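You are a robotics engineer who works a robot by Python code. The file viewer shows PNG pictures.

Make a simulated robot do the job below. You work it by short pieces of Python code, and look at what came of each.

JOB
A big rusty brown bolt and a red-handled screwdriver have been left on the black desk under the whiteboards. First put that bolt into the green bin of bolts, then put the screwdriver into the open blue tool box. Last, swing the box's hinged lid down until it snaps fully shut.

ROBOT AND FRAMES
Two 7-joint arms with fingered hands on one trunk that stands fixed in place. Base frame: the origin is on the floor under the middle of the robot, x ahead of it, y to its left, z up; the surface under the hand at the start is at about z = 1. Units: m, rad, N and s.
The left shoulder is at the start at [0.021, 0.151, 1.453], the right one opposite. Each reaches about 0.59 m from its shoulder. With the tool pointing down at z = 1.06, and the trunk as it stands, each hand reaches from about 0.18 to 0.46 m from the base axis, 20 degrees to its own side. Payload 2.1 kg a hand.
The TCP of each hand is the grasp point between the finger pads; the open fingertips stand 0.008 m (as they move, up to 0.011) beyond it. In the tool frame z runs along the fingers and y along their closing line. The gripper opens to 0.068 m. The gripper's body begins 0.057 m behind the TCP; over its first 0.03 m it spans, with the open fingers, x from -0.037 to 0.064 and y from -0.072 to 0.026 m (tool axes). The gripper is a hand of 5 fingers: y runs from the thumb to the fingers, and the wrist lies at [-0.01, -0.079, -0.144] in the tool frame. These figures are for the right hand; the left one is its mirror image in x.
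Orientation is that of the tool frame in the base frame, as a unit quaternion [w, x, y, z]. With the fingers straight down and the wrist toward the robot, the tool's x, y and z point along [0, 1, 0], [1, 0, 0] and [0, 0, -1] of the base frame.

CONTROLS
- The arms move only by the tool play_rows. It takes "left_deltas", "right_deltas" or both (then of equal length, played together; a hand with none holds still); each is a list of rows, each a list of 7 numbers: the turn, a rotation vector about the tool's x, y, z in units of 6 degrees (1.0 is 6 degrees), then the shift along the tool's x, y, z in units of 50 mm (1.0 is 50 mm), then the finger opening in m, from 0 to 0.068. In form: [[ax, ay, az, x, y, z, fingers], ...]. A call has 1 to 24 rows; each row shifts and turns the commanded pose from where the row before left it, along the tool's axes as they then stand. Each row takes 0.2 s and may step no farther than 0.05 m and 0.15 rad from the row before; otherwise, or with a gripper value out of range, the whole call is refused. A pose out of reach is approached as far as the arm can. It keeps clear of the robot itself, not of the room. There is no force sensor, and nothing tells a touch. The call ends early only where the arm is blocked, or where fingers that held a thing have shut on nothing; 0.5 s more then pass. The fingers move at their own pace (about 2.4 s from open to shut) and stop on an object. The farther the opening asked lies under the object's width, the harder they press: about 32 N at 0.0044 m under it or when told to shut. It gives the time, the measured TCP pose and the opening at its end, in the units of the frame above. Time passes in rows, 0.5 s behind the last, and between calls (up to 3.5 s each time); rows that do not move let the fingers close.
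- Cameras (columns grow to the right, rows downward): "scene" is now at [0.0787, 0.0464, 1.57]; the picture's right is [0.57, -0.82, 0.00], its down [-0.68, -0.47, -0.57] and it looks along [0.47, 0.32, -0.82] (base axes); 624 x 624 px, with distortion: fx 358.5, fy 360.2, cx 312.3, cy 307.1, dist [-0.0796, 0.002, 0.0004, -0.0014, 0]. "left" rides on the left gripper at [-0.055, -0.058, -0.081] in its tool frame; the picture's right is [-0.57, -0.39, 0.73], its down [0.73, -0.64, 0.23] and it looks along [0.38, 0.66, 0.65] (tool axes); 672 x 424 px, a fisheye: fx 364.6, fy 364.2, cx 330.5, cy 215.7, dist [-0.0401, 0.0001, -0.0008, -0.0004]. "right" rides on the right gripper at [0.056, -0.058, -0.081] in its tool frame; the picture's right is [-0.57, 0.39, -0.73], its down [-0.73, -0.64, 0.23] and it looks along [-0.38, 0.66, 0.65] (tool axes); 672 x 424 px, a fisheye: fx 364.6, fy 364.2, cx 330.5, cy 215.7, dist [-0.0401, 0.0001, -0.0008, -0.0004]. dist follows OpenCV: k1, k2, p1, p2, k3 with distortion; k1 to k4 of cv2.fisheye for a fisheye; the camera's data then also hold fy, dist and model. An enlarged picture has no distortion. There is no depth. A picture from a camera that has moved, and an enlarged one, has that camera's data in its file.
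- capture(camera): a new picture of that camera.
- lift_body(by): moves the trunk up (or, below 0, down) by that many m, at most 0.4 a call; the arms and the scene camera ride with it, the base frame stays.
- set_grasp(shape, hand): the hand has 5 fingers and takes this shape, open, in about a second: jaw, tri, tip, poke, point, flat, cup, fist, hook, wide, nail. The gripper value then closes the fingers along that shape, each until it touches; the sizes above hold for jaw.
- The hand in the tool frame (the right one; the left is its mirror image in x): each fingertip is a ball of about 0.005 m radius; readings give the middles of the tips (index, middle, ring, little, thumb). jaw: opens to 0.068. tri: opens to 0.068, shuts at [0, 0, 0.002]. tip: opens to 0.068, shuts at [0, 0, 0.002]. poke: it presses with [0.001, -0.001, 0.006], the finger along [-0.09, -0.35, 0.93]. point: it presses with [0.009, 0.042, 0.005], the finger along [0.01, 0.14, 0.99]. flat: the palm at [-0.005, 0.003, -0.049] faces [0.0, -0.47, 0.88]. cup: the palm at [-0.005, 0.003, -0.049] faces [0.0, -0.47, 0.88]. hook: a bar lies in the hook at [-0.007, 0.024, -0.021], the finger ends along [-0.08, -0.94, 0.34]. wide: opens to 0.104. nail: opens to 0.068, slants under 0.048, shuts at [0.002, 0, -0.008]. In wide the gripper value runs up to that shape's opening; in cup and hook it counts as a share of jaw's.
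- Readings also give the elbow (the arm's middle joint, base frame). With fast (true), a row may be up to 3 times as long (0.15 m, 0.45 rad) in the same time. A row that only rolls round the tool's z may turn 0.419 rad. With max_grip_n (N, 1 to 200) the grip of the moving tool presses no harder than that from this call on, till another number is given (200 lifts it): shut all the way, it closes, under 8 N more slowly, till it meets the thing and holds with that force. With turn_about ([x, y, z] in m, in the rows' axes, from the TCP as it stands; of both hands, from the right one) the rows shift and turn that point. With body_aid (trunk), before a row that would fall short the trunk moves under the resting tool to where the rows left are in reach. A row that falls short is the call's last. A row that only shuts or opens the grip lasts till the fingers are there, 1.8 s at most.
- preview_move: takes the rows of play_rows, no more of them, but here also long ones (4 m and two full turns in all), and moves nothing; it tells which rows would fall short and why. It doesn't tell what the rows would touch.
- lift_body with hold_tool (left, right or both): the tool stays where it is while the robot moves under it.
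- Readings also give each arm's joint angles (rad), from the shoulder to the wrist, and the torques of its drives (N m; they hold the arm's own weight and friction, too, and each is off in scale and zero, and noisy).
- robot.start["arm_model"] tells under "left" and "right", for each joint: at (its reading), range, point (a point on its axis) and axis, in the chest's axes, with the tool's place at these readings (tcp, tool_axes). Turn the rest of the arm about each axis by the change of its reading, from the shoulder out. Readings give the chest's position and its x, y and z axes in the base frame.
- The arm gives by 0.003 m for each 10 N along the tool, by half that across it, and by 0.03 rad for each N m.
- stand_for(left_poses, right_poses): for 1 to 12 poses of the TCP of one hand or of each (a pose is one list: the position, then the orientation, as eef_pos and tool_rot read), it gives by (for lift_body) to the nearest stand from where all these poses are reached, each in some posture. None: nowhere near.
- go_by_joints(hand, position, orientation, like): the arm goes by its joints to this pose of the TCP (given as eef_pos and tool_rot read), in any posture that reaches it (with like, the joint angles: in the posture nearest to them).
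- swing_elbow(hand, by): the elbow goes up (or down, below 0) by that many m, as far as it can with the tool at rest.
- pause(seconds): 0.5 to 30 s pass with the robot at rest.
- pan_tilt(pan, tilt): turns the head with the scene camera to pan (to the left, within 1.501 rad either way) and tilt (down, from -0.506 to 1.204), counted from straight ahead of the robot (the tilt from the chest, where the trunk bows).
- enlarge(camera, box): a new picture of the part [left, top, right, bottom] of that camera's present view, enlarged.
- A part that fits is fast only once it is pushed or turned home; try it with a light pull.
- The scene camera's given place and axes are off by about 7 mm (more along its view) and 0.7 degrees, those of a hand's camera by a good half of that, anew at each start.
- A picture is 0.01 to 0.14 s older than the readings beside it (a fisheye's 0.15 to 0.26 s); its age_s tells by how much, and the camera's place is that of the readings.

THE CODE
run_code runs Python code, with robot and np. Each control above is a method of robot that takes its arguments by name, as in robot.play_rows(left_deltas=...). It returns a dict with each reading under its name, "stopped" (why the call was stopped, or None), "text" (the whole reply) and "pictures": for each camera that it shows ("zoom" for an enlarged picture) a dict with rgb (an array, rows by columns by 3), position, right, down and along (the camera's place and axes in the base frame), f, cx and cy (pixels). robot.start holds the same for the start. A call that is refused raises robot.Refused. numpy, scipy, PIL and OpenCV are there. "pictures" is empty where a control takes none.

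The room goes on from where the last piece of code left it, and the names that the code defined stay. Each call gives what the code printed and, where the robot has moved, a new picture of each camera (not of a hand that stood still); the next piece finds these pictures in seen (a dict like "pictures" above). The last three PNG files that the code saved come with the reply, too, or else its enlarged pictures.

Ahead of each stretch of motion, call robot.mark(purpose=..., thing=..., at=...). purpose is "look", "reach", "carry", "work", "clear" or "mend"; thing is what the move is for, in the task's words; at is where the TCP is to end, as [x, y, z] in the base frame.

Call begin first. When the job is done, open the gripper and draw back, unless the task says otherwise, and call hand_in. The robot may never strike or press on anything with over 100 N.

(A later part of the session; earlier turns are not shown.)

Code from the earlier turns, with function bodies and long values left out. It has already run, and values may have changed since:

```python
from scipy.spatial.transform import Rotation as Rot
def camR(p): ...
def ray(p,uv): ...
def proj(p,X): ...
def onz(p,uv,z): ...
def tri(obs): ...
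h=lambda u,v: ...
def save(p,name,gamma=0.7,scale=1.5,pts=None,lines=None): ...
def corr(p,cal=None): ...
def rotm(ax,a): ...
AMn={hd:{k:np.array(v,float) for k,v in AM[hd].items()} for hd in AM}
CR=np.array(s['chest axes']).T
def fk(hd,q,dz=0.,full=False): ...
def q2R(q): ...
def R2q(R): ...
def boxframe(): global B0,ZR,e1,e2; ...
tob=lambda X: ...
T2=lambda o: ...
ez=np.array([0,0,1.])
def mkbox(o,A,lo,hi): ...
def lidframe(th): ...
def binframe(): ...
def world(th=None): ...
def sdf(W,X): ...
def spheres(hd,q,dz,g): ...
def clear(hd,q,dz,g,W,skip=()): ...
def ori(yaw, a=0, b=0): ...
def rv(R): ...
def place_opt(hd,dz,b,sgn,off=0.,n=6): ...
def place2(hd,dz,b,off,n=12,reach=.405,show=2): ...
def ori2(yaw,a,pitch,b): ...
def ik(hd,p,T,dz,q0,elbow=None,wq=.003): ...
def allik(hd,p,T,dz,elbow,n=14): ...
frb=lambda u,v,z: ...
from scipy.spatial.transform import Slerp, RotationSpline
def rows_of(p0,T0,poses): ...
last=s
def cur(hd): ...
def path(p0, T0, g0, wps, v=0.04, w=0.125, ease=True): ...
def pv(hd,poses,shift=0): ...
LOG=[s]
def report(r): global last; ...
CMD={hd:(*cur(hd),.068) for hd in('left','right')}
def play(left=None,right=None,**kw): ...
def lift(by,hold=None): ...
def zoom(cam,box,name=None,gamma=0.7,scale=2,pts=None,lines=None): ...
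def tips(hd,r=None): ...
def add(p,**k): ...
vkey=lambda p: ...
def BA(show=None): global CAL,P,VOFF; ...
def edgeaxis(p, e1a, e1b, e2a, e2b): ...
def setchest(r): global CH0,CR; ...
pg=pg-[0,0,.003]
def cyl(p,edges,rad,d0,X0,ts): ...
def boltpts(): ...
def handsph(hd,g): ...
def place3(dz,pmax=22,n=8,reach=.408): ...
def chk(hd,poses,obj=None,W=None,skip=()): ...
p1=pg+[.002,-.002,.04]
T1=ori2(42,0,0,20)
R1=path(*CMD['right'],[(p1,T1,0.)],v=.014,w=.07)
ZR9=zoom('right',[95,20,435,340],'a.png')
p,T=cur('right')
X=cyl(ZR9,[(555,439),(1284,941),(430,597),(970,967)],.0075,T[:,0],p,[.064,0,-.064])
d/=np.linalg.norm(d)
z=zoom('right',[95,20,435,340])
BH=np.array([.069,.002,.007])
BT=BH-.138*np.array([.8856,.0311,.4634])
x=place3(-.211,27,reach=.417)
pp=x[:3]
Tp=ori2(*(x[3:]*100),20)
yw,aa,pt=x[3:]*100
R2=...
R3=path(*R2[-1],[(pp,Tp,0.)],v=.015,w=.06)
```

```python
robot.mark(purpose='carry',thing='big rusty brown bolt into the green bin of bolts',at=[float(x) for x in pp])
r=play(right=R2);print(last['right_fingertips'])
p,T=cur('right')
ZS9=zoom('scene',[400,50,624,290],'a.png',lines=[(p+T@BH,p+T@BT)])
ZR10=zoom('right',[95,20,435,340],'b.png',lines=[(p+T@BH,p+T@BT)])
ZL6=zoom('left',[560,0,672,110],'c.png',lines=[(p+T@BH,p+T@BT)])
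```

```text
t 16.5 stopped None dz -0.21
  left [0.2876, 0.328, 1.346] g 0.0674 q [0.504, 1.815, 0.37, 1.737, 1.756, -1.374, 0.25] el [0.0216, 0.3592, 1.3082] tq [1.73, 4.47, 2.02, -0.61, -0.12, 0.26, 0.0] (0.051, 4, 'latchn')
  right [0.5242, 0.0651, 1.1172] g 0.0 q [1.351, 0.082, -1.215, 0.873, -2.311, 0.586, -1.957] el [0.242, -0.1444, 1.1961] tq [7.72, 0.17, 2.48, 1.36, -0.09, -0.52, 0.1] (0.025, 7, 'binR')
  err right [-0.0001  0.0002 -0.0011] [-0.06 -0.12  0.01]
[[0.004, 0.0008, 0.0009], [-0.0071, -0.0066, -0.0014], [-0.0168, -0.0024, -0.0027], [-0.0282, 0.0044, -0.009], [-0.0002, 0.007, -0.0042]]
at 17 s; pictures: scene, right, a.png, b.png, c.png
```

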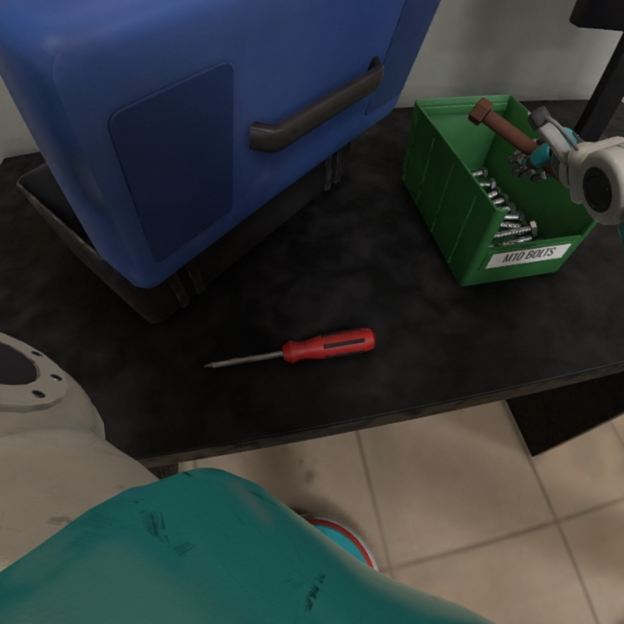

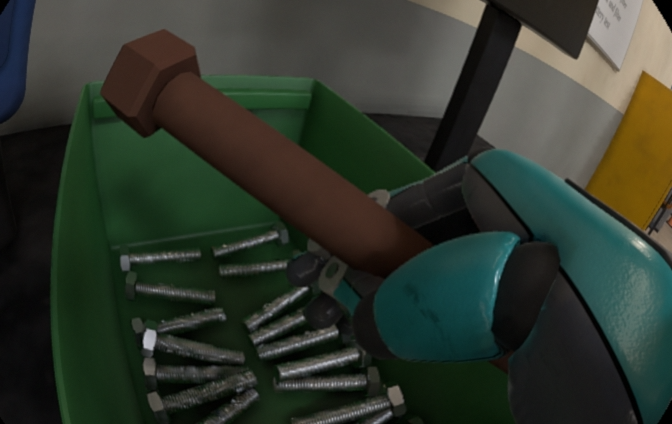

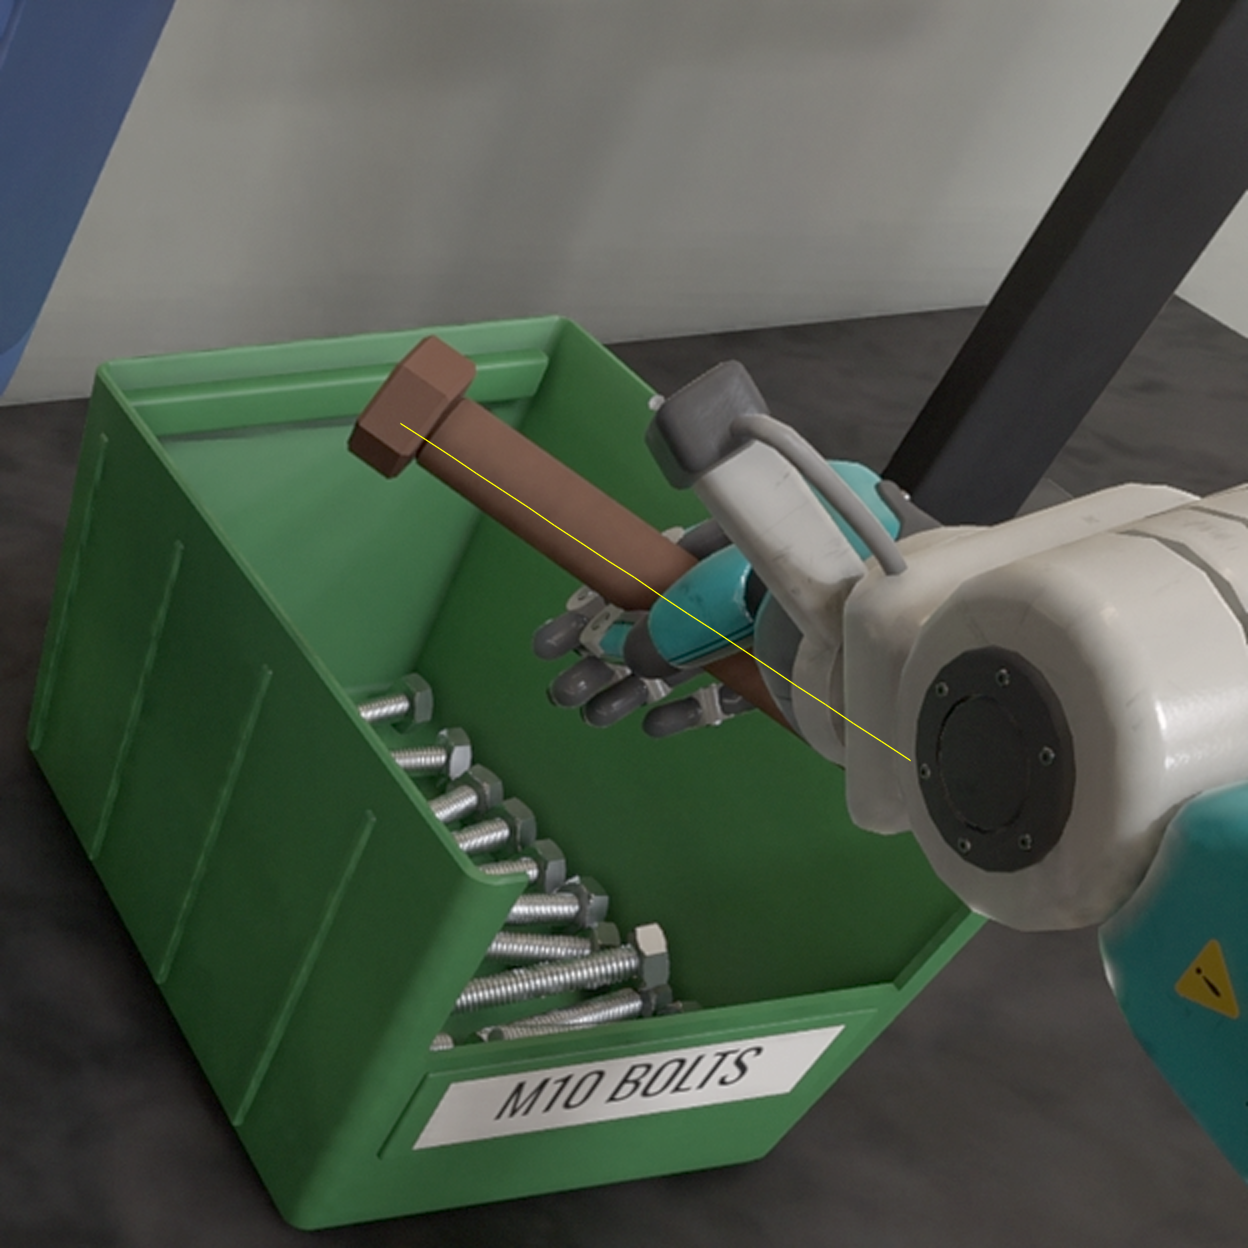

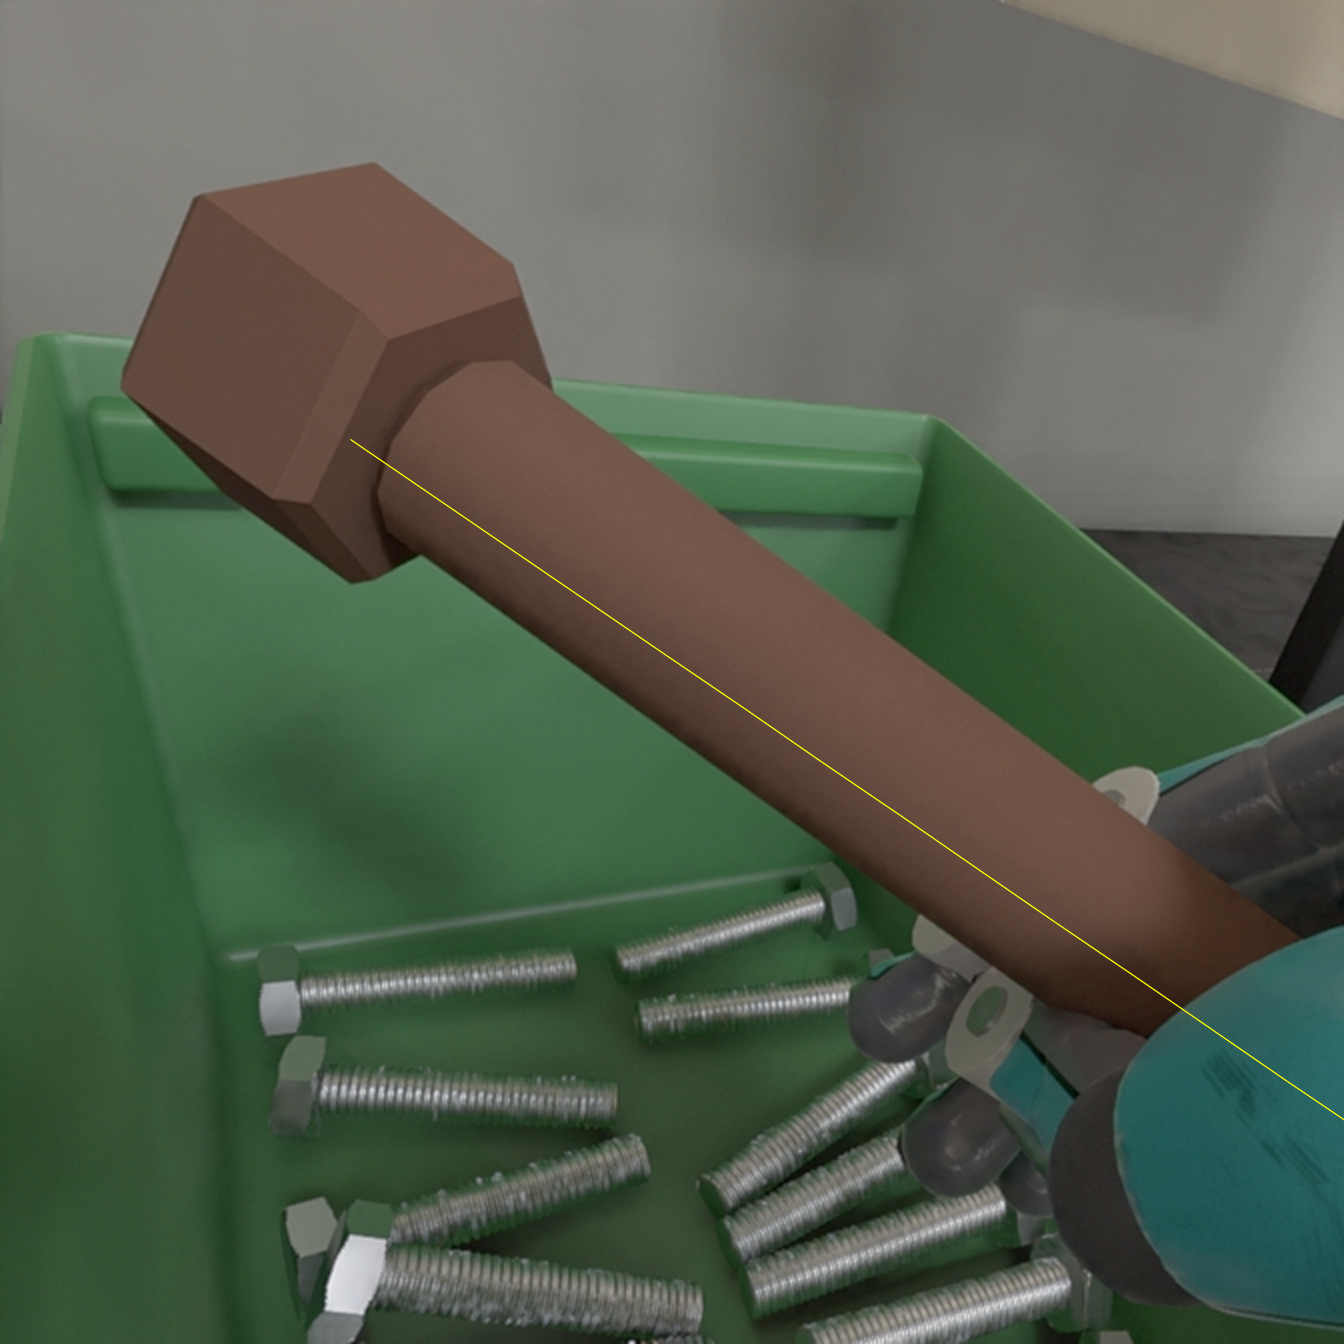

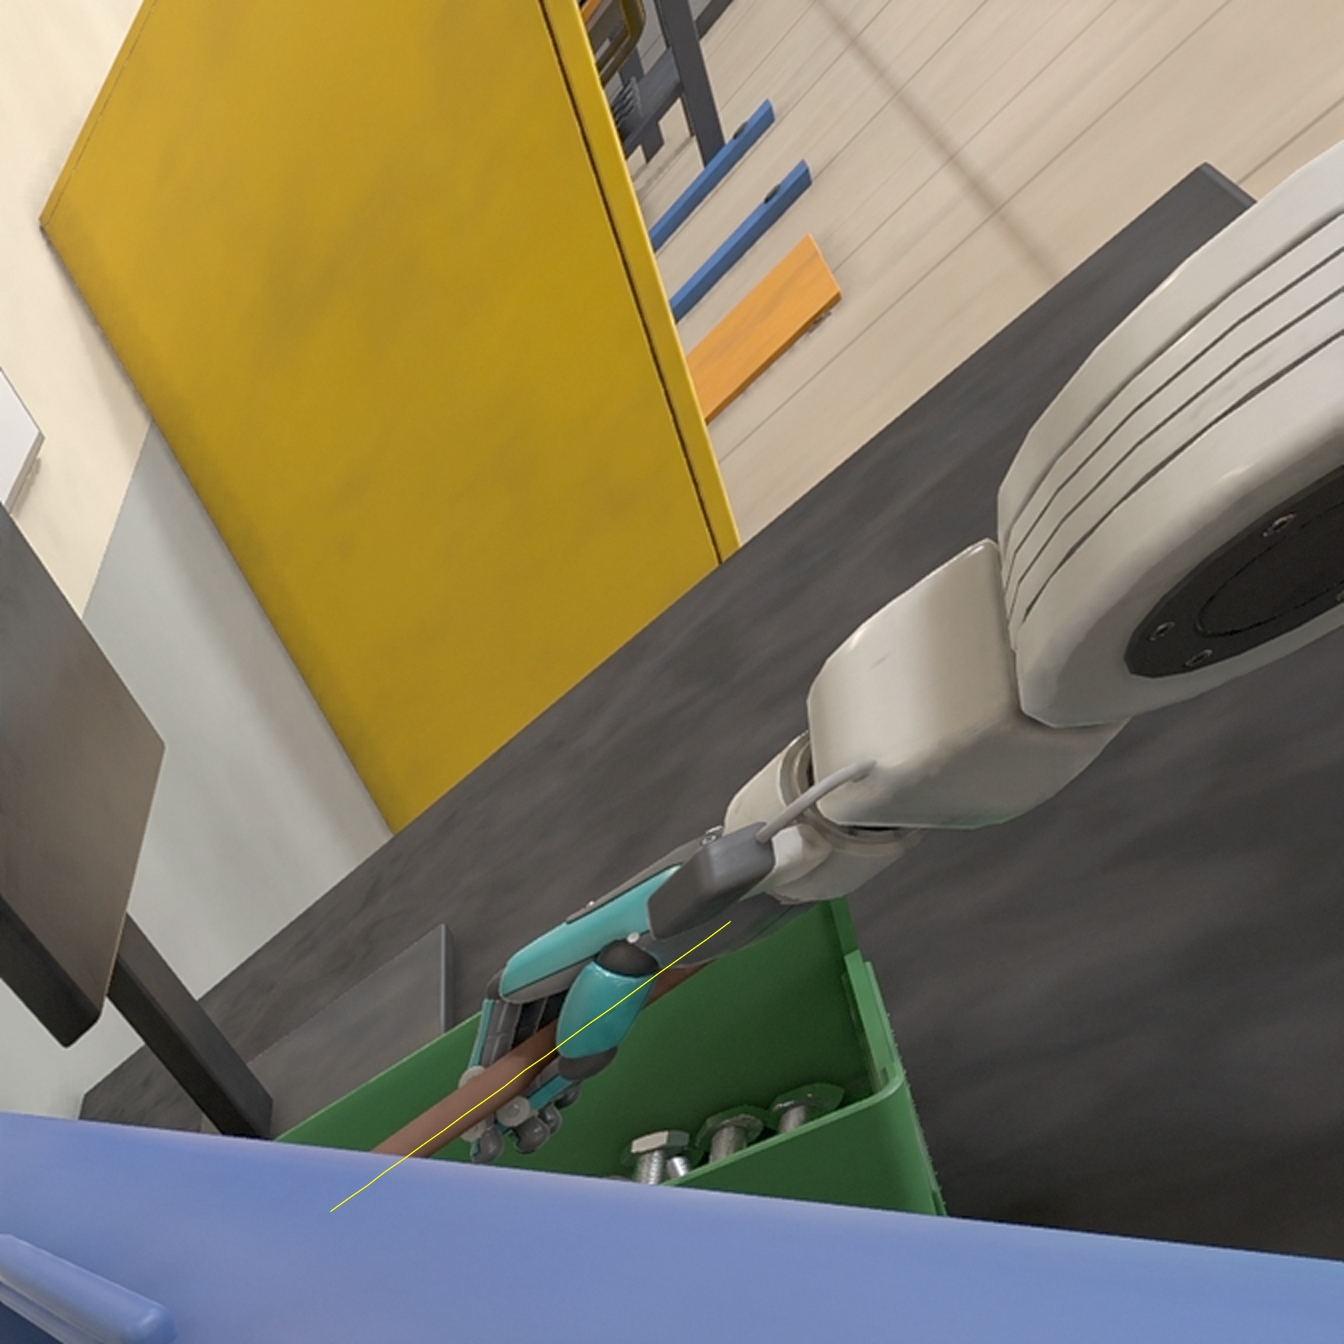

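```python
pp=pp+[0,0,.002]
R3=path(*CMD['right'],[(pp,Tp,0.)],v=.015,w=.06)
robot.mark(purpose='carry',thing='big rusty brown bolt into the green bin of bolts',at=[float(x) for x in pp])
r=play(right=R3)
p,T=cur('right')
z=zoom('scene',[400,60,624,290],'a.png',pts=[P[k] for k in('binFL','binBL','binBR','lab1','r1b')])
z=zoom('left',[600,10,672,90],'c.png')
```

```text
t 18.9 stopped None dz -0.21
  left [0.2876, 0.328, 1.346] g 0.0674 q [0.504, 1.817, 0.37, 1.737, 1.756, -1.374, 0.25] el [0.0216, 0.3592, 1.3082] tq [1.67, 4.22, 2.02, -0.8, -0.1, 0.27, -0.02] (0.051, 4, 'latchn')
  right [0.5254, 0.0705, 1.0594] g 0.0 q [1.229, -0.01, -1.232, 0.63, -2.176, 0.309, -2.11] el [0.2325, -0.1269, 1.1704] tq [7.64, -0.45, 1.8, 1.39, 0.03, -0.6, 0.06] (0.011, 17, 'binFL')
  err right [ 0.0001  0.0006 -0.0029] [-0.52  0.07 -0.07]
at 19 s; pictures: scene, right, a.png, c.png
```

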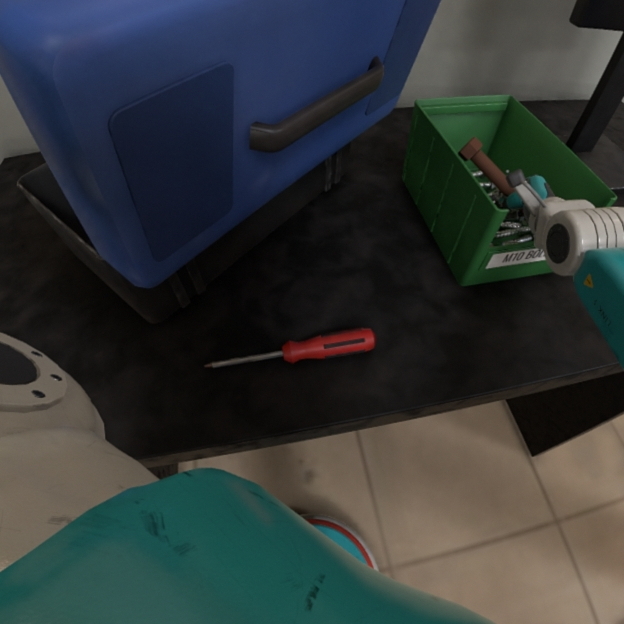

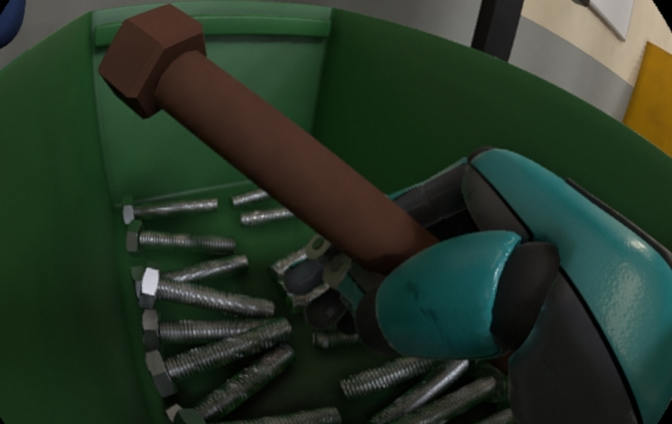

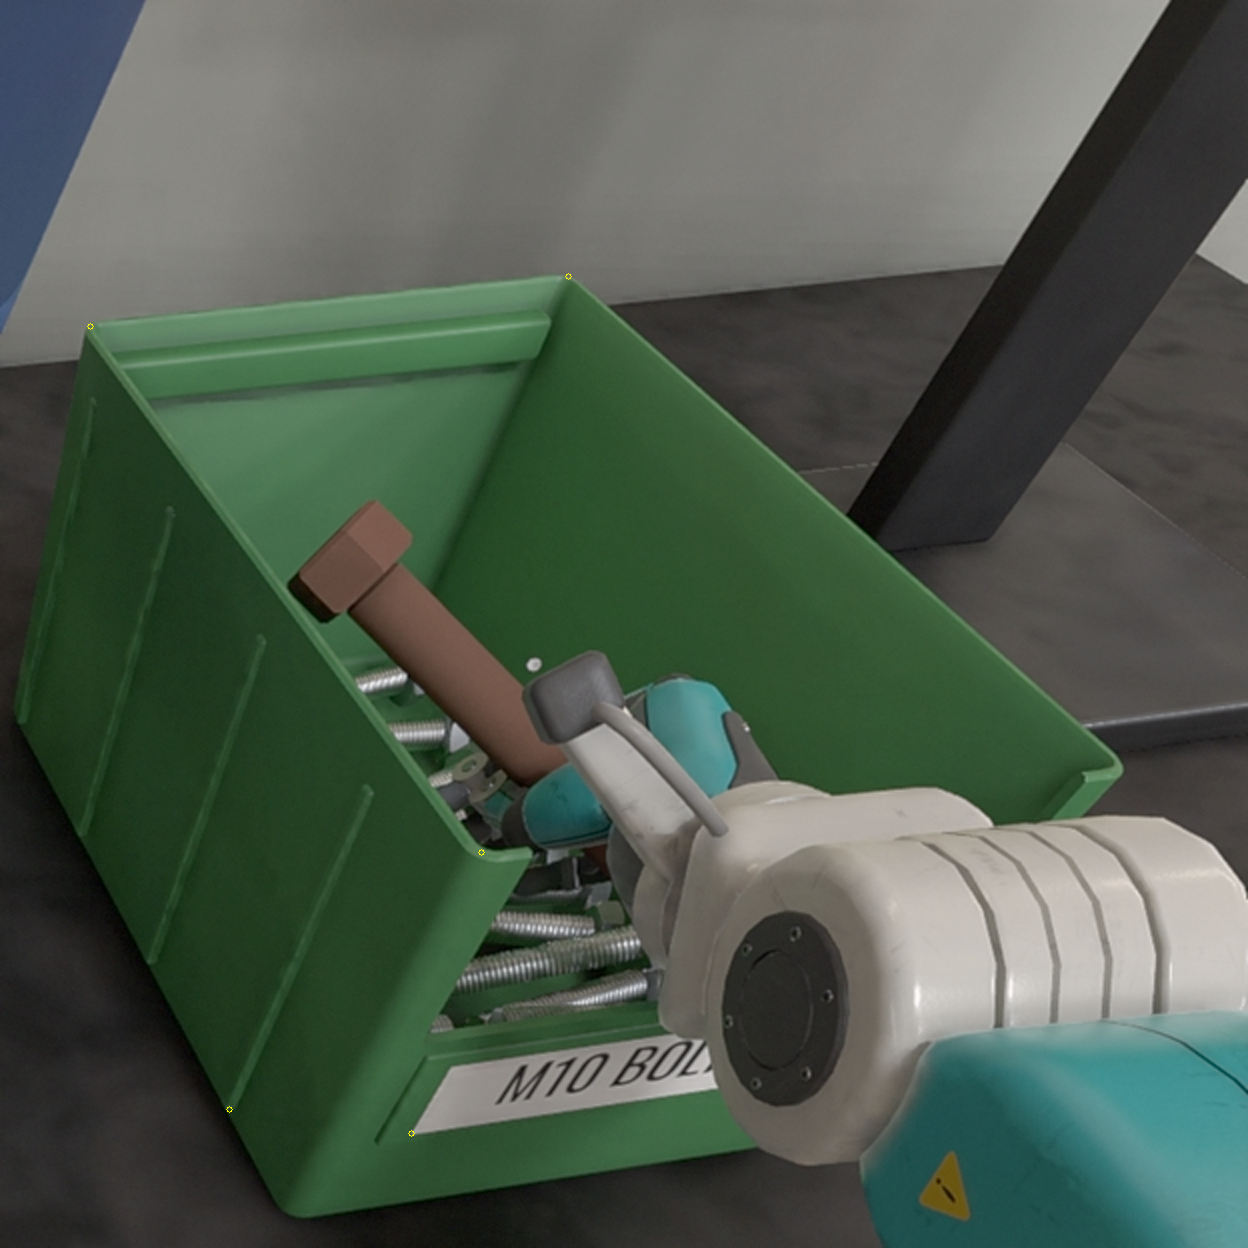

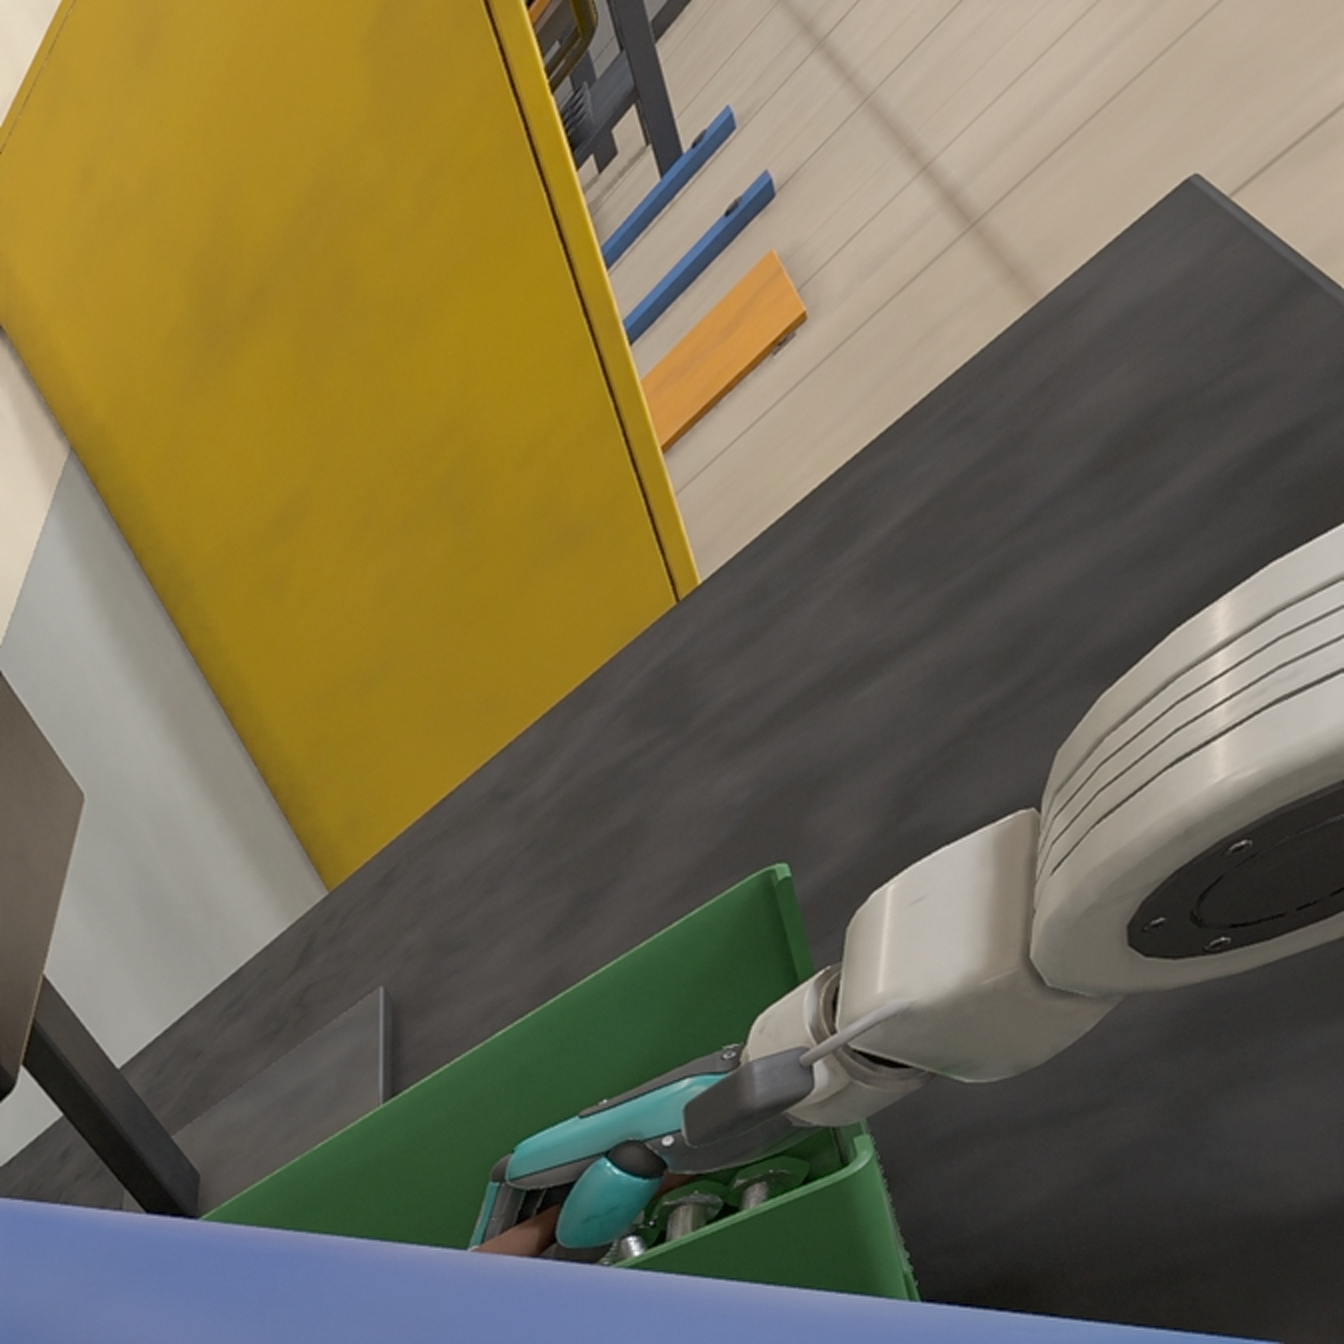

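```python
chk('right',[(pp,Tp,.04)])
robot.mark(purpose='clear',thing='big rusty brown bolt',at=[float(x) for x in pp])
r=play(right=[(pp,Tp,.04)]);print(last['right_fingertips'])
z=zoom('scene',[400,60,624,290],'a.png',pts=[P[k] for k in('binFL','binBL','binBR','lab1','r1b')])
```

```text
[0.525 0.07  1.062] hand 0.012 17 binFL
t 20.4 stopped None dz -0.21
  left [0.2876, 0.3281, 1.3458] g 0.0674 q [0.501, 1.817, 0.37, 1.735, 1.756, -1.37, 0.25] el [0.0216, 0.3592, 1.3082] tq [2.19, 4.23, 1.95, -0.52, -0.12, 0.2, 0.02] (0.051, 4, 'latchn')
  right [0.5252, 0.0704, 1.0599] g 0.04 q [1.23, -0.01, -1.232, 0.63, -2.175, 0.311, -2.114] el [0.2325, -0.1269, 1.1704] tq [6.75, -0.56, 1.48, 1.2, -0.06, -0.3, 0.04] (0.011, 17, 'binFL')
  err right [-0.0001  0.0005 -0.0024] [-0.59  0.15 -0.04]
[[0.0043, 0.0254, 0.0018], [-0.0081, 0.0252, 0.0014], [-0.0182, 0.0254, -0.0004], [-0.0282, 0.0265, -0.0077], [0.0, -0.0258, 0.0012]]
at 20 s; pictures: scene, right, a.png
```

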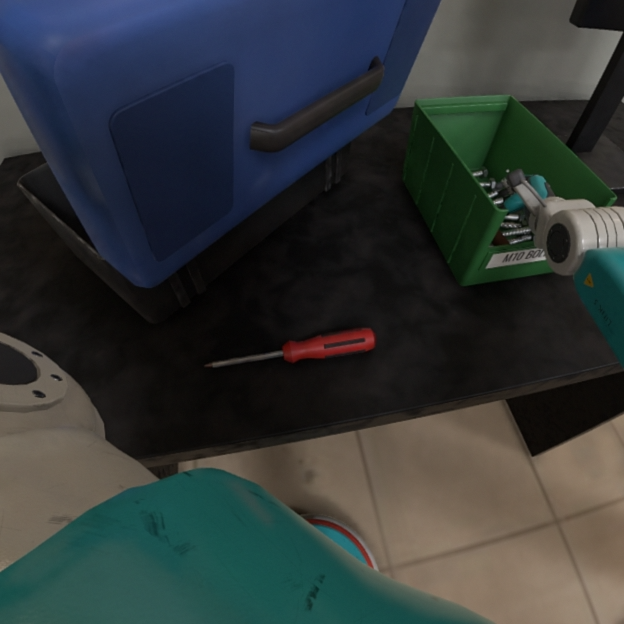

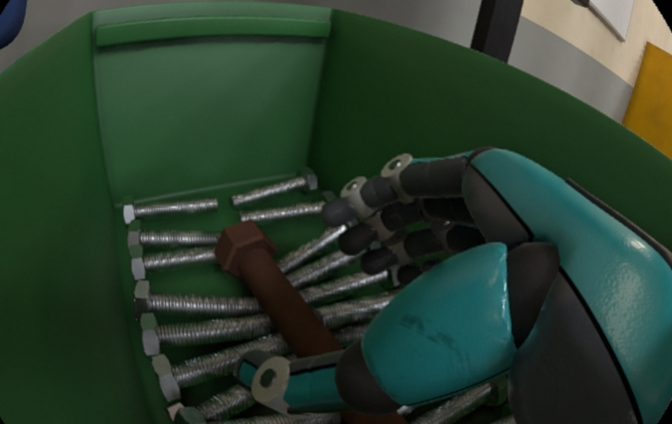

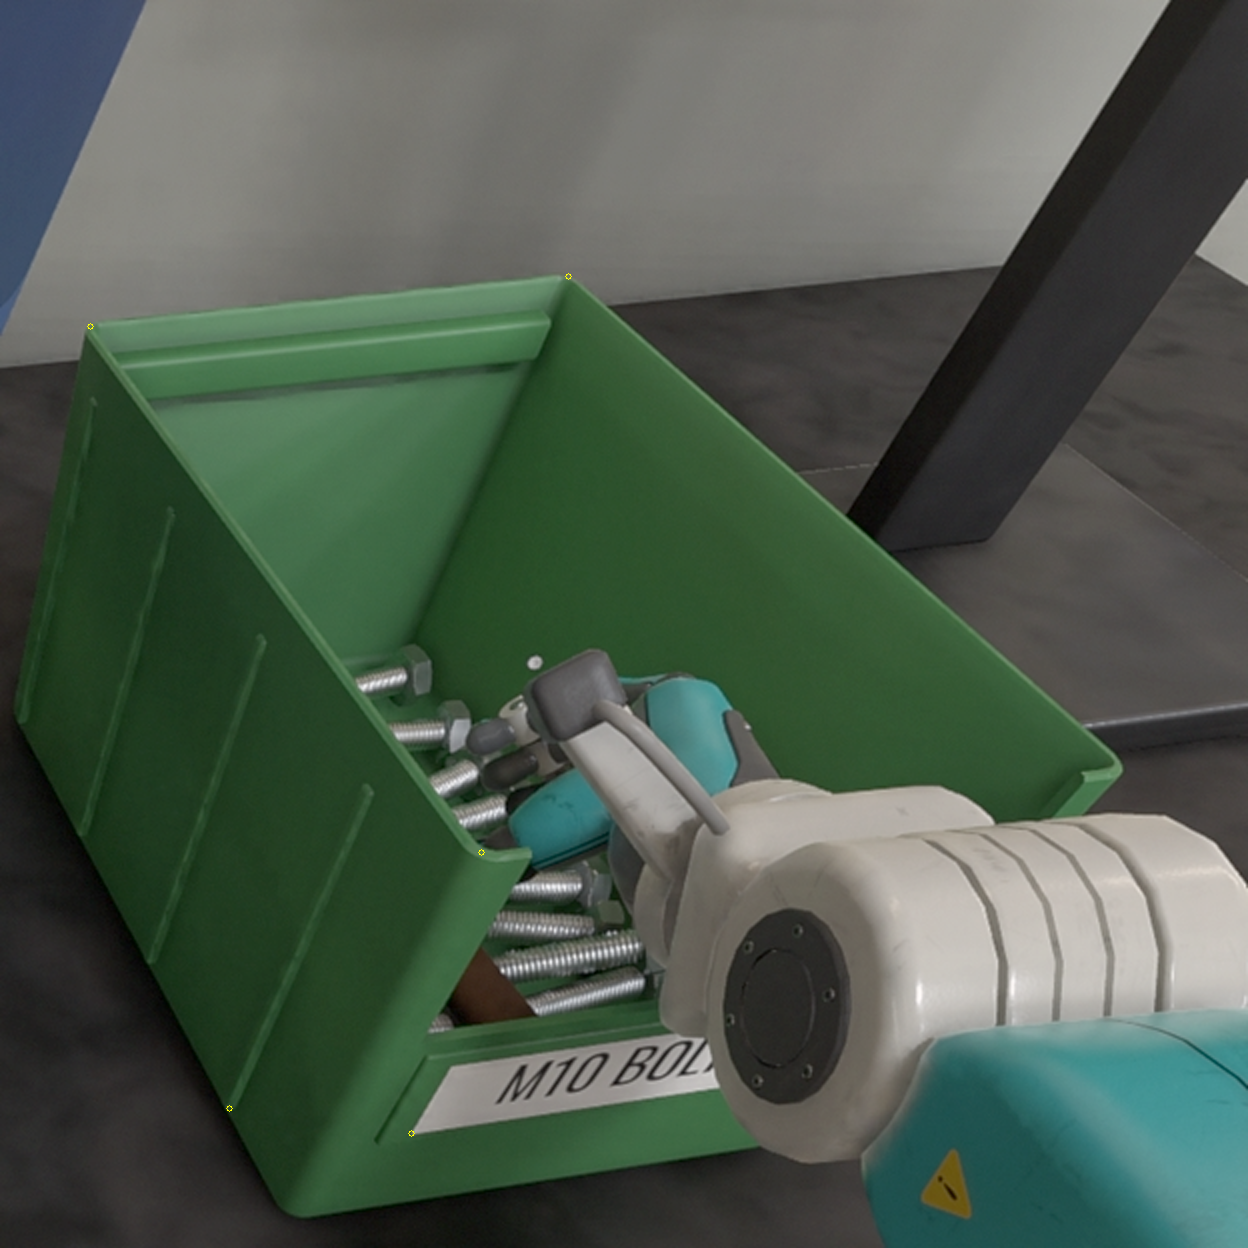

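```python
park=np.array([.38,-.10,1.16])
R4=path(*CMD['right'],[(pp+[-.008,-.012,.05],ori2(0,14,20,20),.04),(np.array([.455,-.015,1.145]),ori2(10,14,10,20),.04),(park,ori2(25,12,0,20),.04)],v=.035,w=.1)
chk('right',R4);print(pv('right',R4))
robot.mark(purpose='clear',thing='green bin of bolts',at=[float(x) for x in park])
r=play(right=R4)
ZS10=zoom('scene',[225,30,405,210],'a.png')
ZR11=zoom('right',[120,60,420,340],'b.png')
```

```text
[0.524 0.068 1.079] hand 0.018 7 binR
[0.518 0.059 1.111] hand 0.016 7 binR
[0.5   0.037 1.128] hand 0.018 7 binR
[0.479 0.013 1.137] hand 0.020 3 binFR
[ 0.457 -0.012  1.144] hand 0.025 3 binFR
[ 0.435 -0.038  1.151] hand 0.046 2 binFR
[ 0.413 -0.063  1.156] hand 0.074 2 binFR
[ 0.391 -0.088  1.159] hand 0.103 1 binFR
[ 0.38 -0.1   1.16] hand 0.117 1 binFR
every row is in reach
t 22.7 stopped None dz -0.21
  left [0.2878, 0.3272, 1.3456] g 0.0674 q [0.496, 1.817, 0.37, 1.728, 1.756, -1.367, 0.243] el [0.0216, 0.3592, 1.3082] tq [1.41, 4.64, 2.06, -0.7, -0.1, 0.24, 0.01] (0.053, 4, 'latchn')
  right [0.3776, -0.0997, 1.1575] g 0.0391 q [1.414, 1.059, -1.194, 1.936, -1.663, 0.883, -2.618] el [0.1528, -0.3297, 1.2259] tq [4.5, 0.31, 2.61, -0.01, 0.05, -0.28, 0.0] (0.123, 1, 'binFR')
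  err right [-0.0024  0.0003 -0.0025] [-0.2  -0.19 -0.04]
at 23 s; pictures: scene, right, a.png, b.png
```

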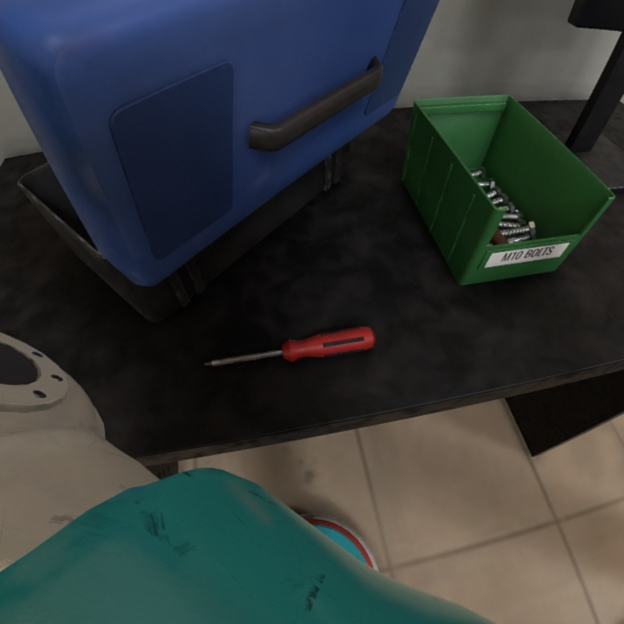

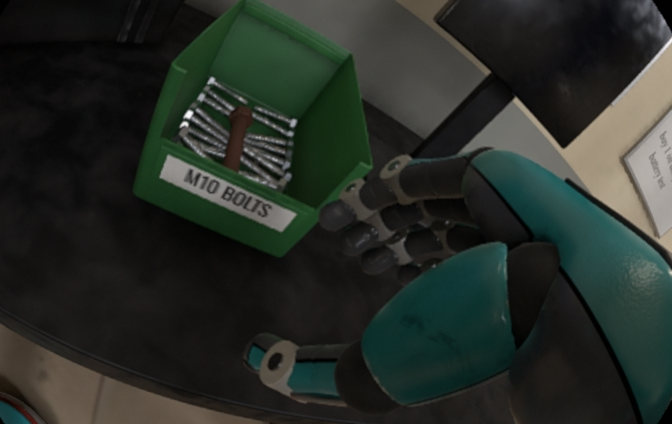

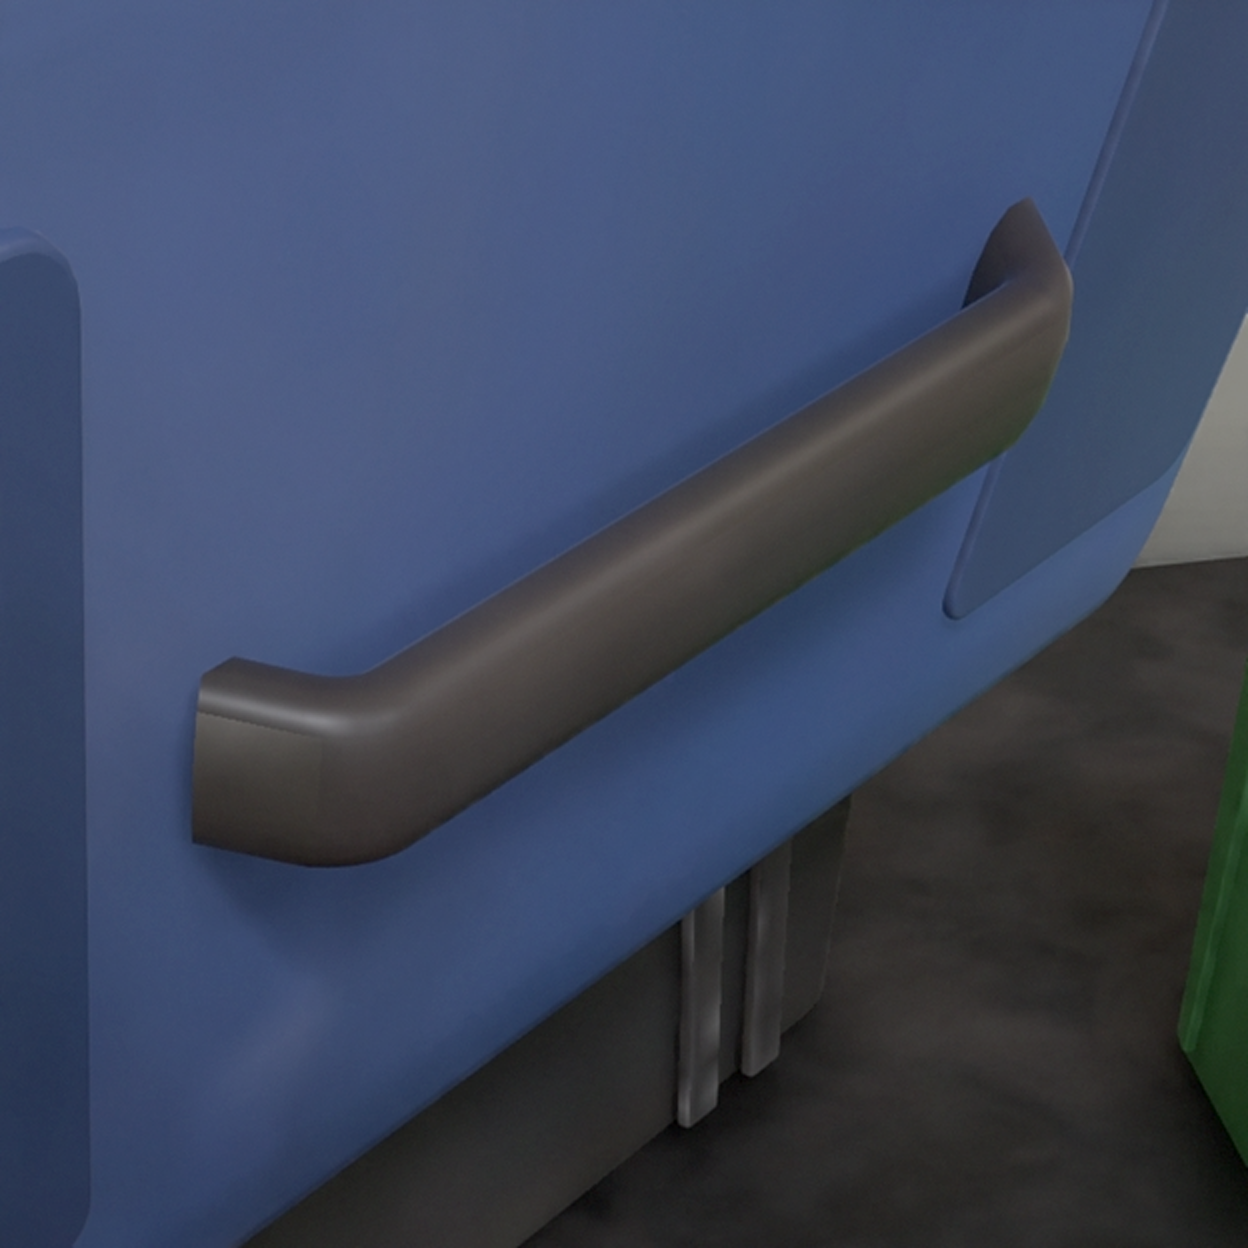

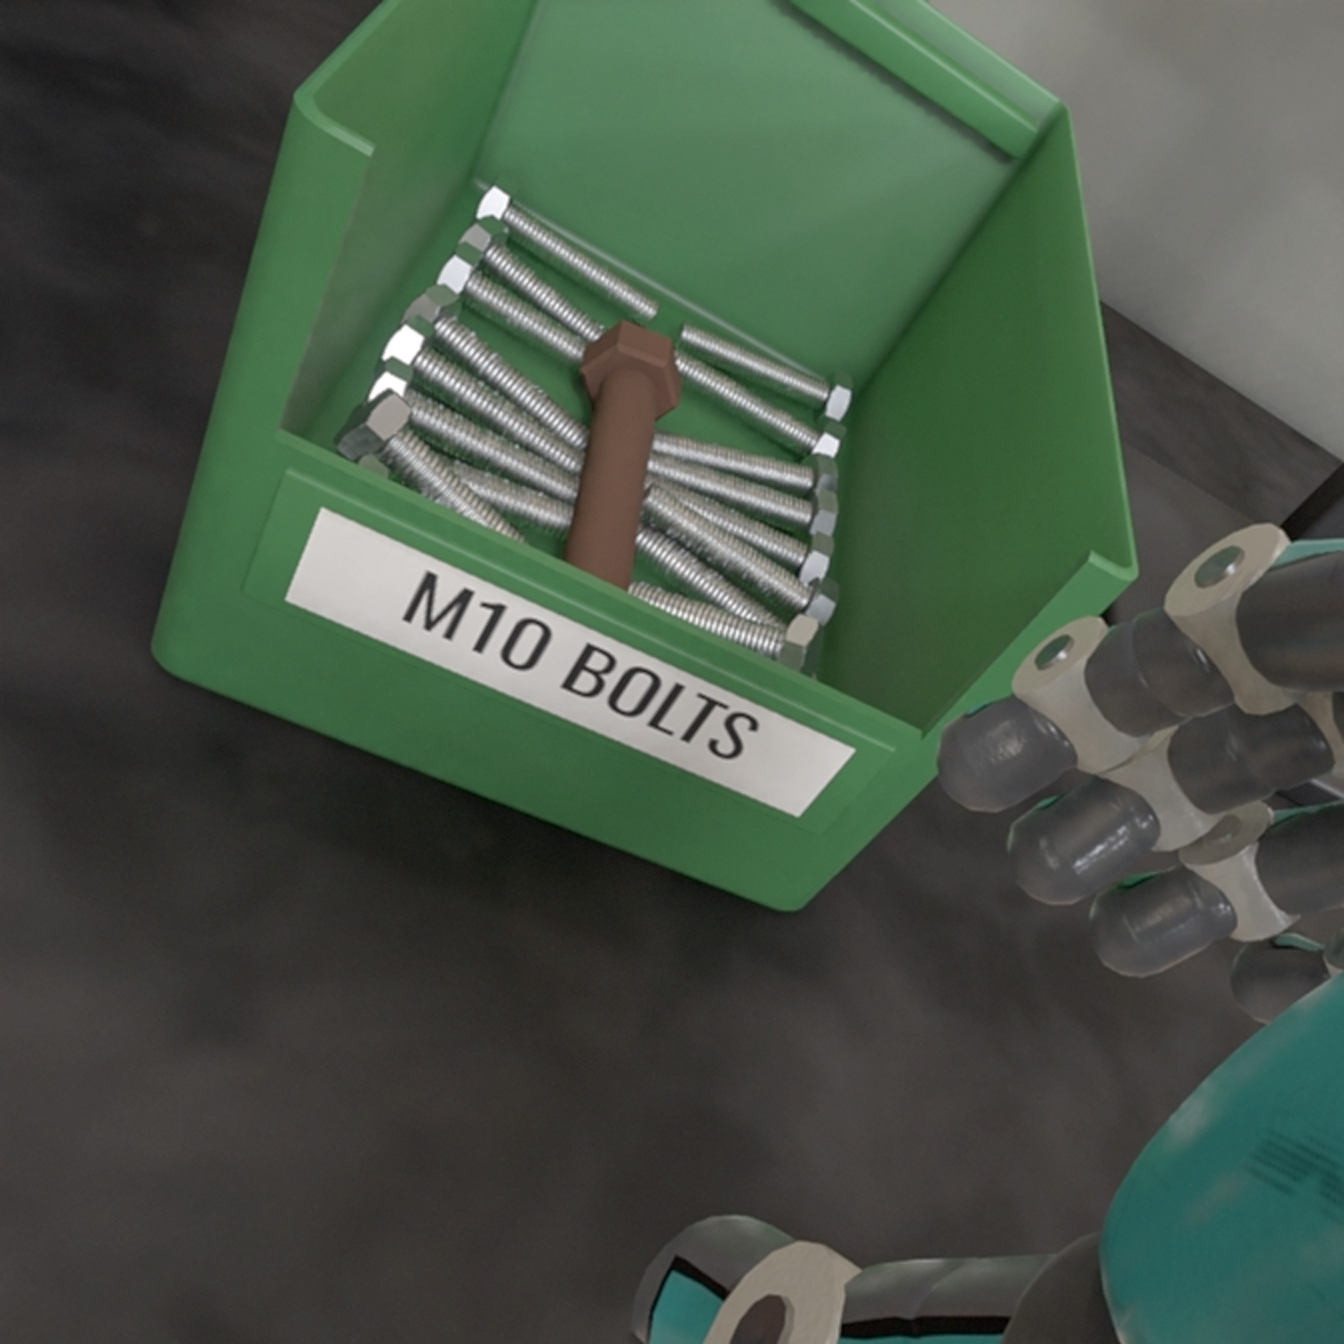

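```python
def jac(hd,q,dz):
    p,T,J=fk(hd,q,dz);m=AMn[hd];R=CR.copy();cols=[]
    for i in range(7):
        a=R@m['axis'][i];cols.append(np.concatenate([np.cross(a,p-J[i]),a]));R=R@rotm(m['axis'][i],q[i]-m['at'][i])
    return p,T,np.array(cols).T
def swivel(hd,q,dz=0):
    J=fk(hd,q,dz)[2];a=J[5]-J[1];a/=np.linalg.norm(a);d=-ez+a*a[2];d/=np.linalg.norm(d);o=np.cross(a,d)*(1 if hd=='left' else -1);e=J[3]-J[1]
    return round(float(np.degrees(np.arctan2(e@o,e@d))))
def sim(hd,q,poses,dz,k=0.,qr=None,wts=np.ones(7)):
    q=np.array(q,float);out=[];lo,hi=AMn[hd]['range'].T;qr=(lo+hi)/2 if qr is None else qr
    for p1,T1,g in poses:
        for it in range(5):
            p,T,J=jac(hd,q,dz);e=np.concatenate([p1-[.0035,.0025,0]-p,rv(T1@T.T)])
            Jp=(wts[:,None]*J.T)@np.linalg.inv(J@(wts[:,None]*J.T)+1e-5*np.eye(6));q=q+Jp@e/(max(1,4-it))+(np.eye(7)-Jp@J)@(qr-q)*k/5
        out.append(q.copy())
    return out
def straight(a,b,hd,n=10):
    sl=Slerp([0,1],Rot.from_matrix([q2R(a[hd+'_tool_rot']),q2R(b[hd+'_tool_rot'])]));pa,pb=np.array(a[hd+'_eef_pos']),np.array(b[hd+'_eef_pos'])
    return [(pa+(pb-pa)*k,sl(k).as_matrix(),0) for k in np.linspace(0,1,n+1)[1:]]
print([l['t'] for l in LOG])
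for hd,i,ps_ in[('right',0,None),('left',0,None),('right',2,None),('right',4,None),('right',5,R2),('right',6,R3),('right',8,R4)]:
    a,b=LOG[i],LOG[i+1];setchest(a);dz=a['chest position'][2]-1.454;ps_=ps_ or straight(a,b,hd,8)
    print(hd,i,'from',swivel(hd,a[hd+'_joint angles']),'real',swivel(hd,b[hd+'_joint angles']),np.array(b[hd+'_joint angles']))
    for k,qr in((0,None),(.03,None),(.03,AMn[hd]['at'])):
        q=sim(hd,a[hd+'_joint angles'],ps_,dz,k,qr)[-1];print('     ',k,swivel(hd,q),q.round(3))
setchest(last)
```

```text
[0.0, 3.0, 6.1, 7.6, 10.9, 12.7, 16.5, 18.9, 20.4, 22.7]
right 0 from 106 real 88 [ 1.539  0.611 -1.518  1.737 -1.682  0.941 -2.717]
      0 82 [ 1.446  0.603 -1.407  1.729 -1.735  1.013 -2.738]
      0.03 84 [ 1.47   0.605 -1.439  1.729 -1.721  0.992 -2.734]
      0.03 82 [ 1.449  0.603 -1.412  1.729 -1.733  1.01  -2.737]
left 0 from 72 real 62 [ 0.344  1.798  0.497  1.712  1.728 -1.381  0.248]
      0 62 [ 0.337  1.797  0.497  1.711  1.73  -1.376  0.246]
      0.03 64 [ 0.387  1.821  0.424  1.711  1.753 -1.349  0.241]
      0.03 62 [ 0.338  1.797  0.497  1.711  1.73  -1.376  0.246]
right 2 from 78 real 78 [ 1.215  0.511 -1.429  1.623 -1.988  0.866 -2.738]
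      0 78 [ 1.216  0.507 -1.431  1.619 -1.986  0.871 -2.741]
      0.03 81 [ 1.248  0.51  -1.477  1.619 -1.969  0.842 -2.724]
      0.03 80 [ 1.24   0.509 -1.465  1.619 -1.973  0.849 -2.728]
right 4 from 78 real 76 [ 1.25   0.546 -1.337  1.606 -1.752  0.906 -2.784]
      0 76 [ 1.251  0.545 -1.337  1.601 -1.748  0.911 -2.786]
      0.03 78 [ 1.284  0.551 -1.384  1.601 -1.724  0.88  -2.78 ]
      0.03 78 [ 1.273  0.55  -1.368  1.601 -1.732  0.891 -2.782]
right 5 from 76 real 67 [ 1.351  0.082 -1.215  0.873 -2.311  0.586 -1.957]
      0 66 [ 1.352  0.071 -1.208  0.85  -2.295  0.585 -1.98 ]
      0.03 72 [ 1.388  0.083 -1.3    0.85  -2.249  0.553 -1.931]
      0.03 69 [ 1.369  0.078 -1.253  0.85  -2.273  0.569 -1.956]
right 6 from 67 real 65 [ 1.229 -0.01  -1.232  0.63  -2.176  0.309 -2.11 ]
      0 65 [ 1.225  0.001 -1.231  0.647 -2.183  0.31  -2.098]
      0.03 70 [ 1.251  0.009 -1.317  0.647 -2.153  0.285 -2.041]
      0.03 67 [ 1.237  0.005 -1.271  0.647 -2.169  0.299 -2.072]
right 8 from 65 real 78 [ 1.414  1.059 -1.194  1.936 -1.663  0.883 -2.618]
      0 78 [ 1.395  1.056 -1.17   1.926 -1.654  0.893 -2.635]
      0.03 80 [ 1.448  1.066 -1.237  1.926 -1.638  0.863 -2.632]
      0.03 79 [ 1.438  1.064 -1.225  1.926 -1.641  0.869 -2.632]
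at 23 s; pictures: none, as the robot has not moved
```

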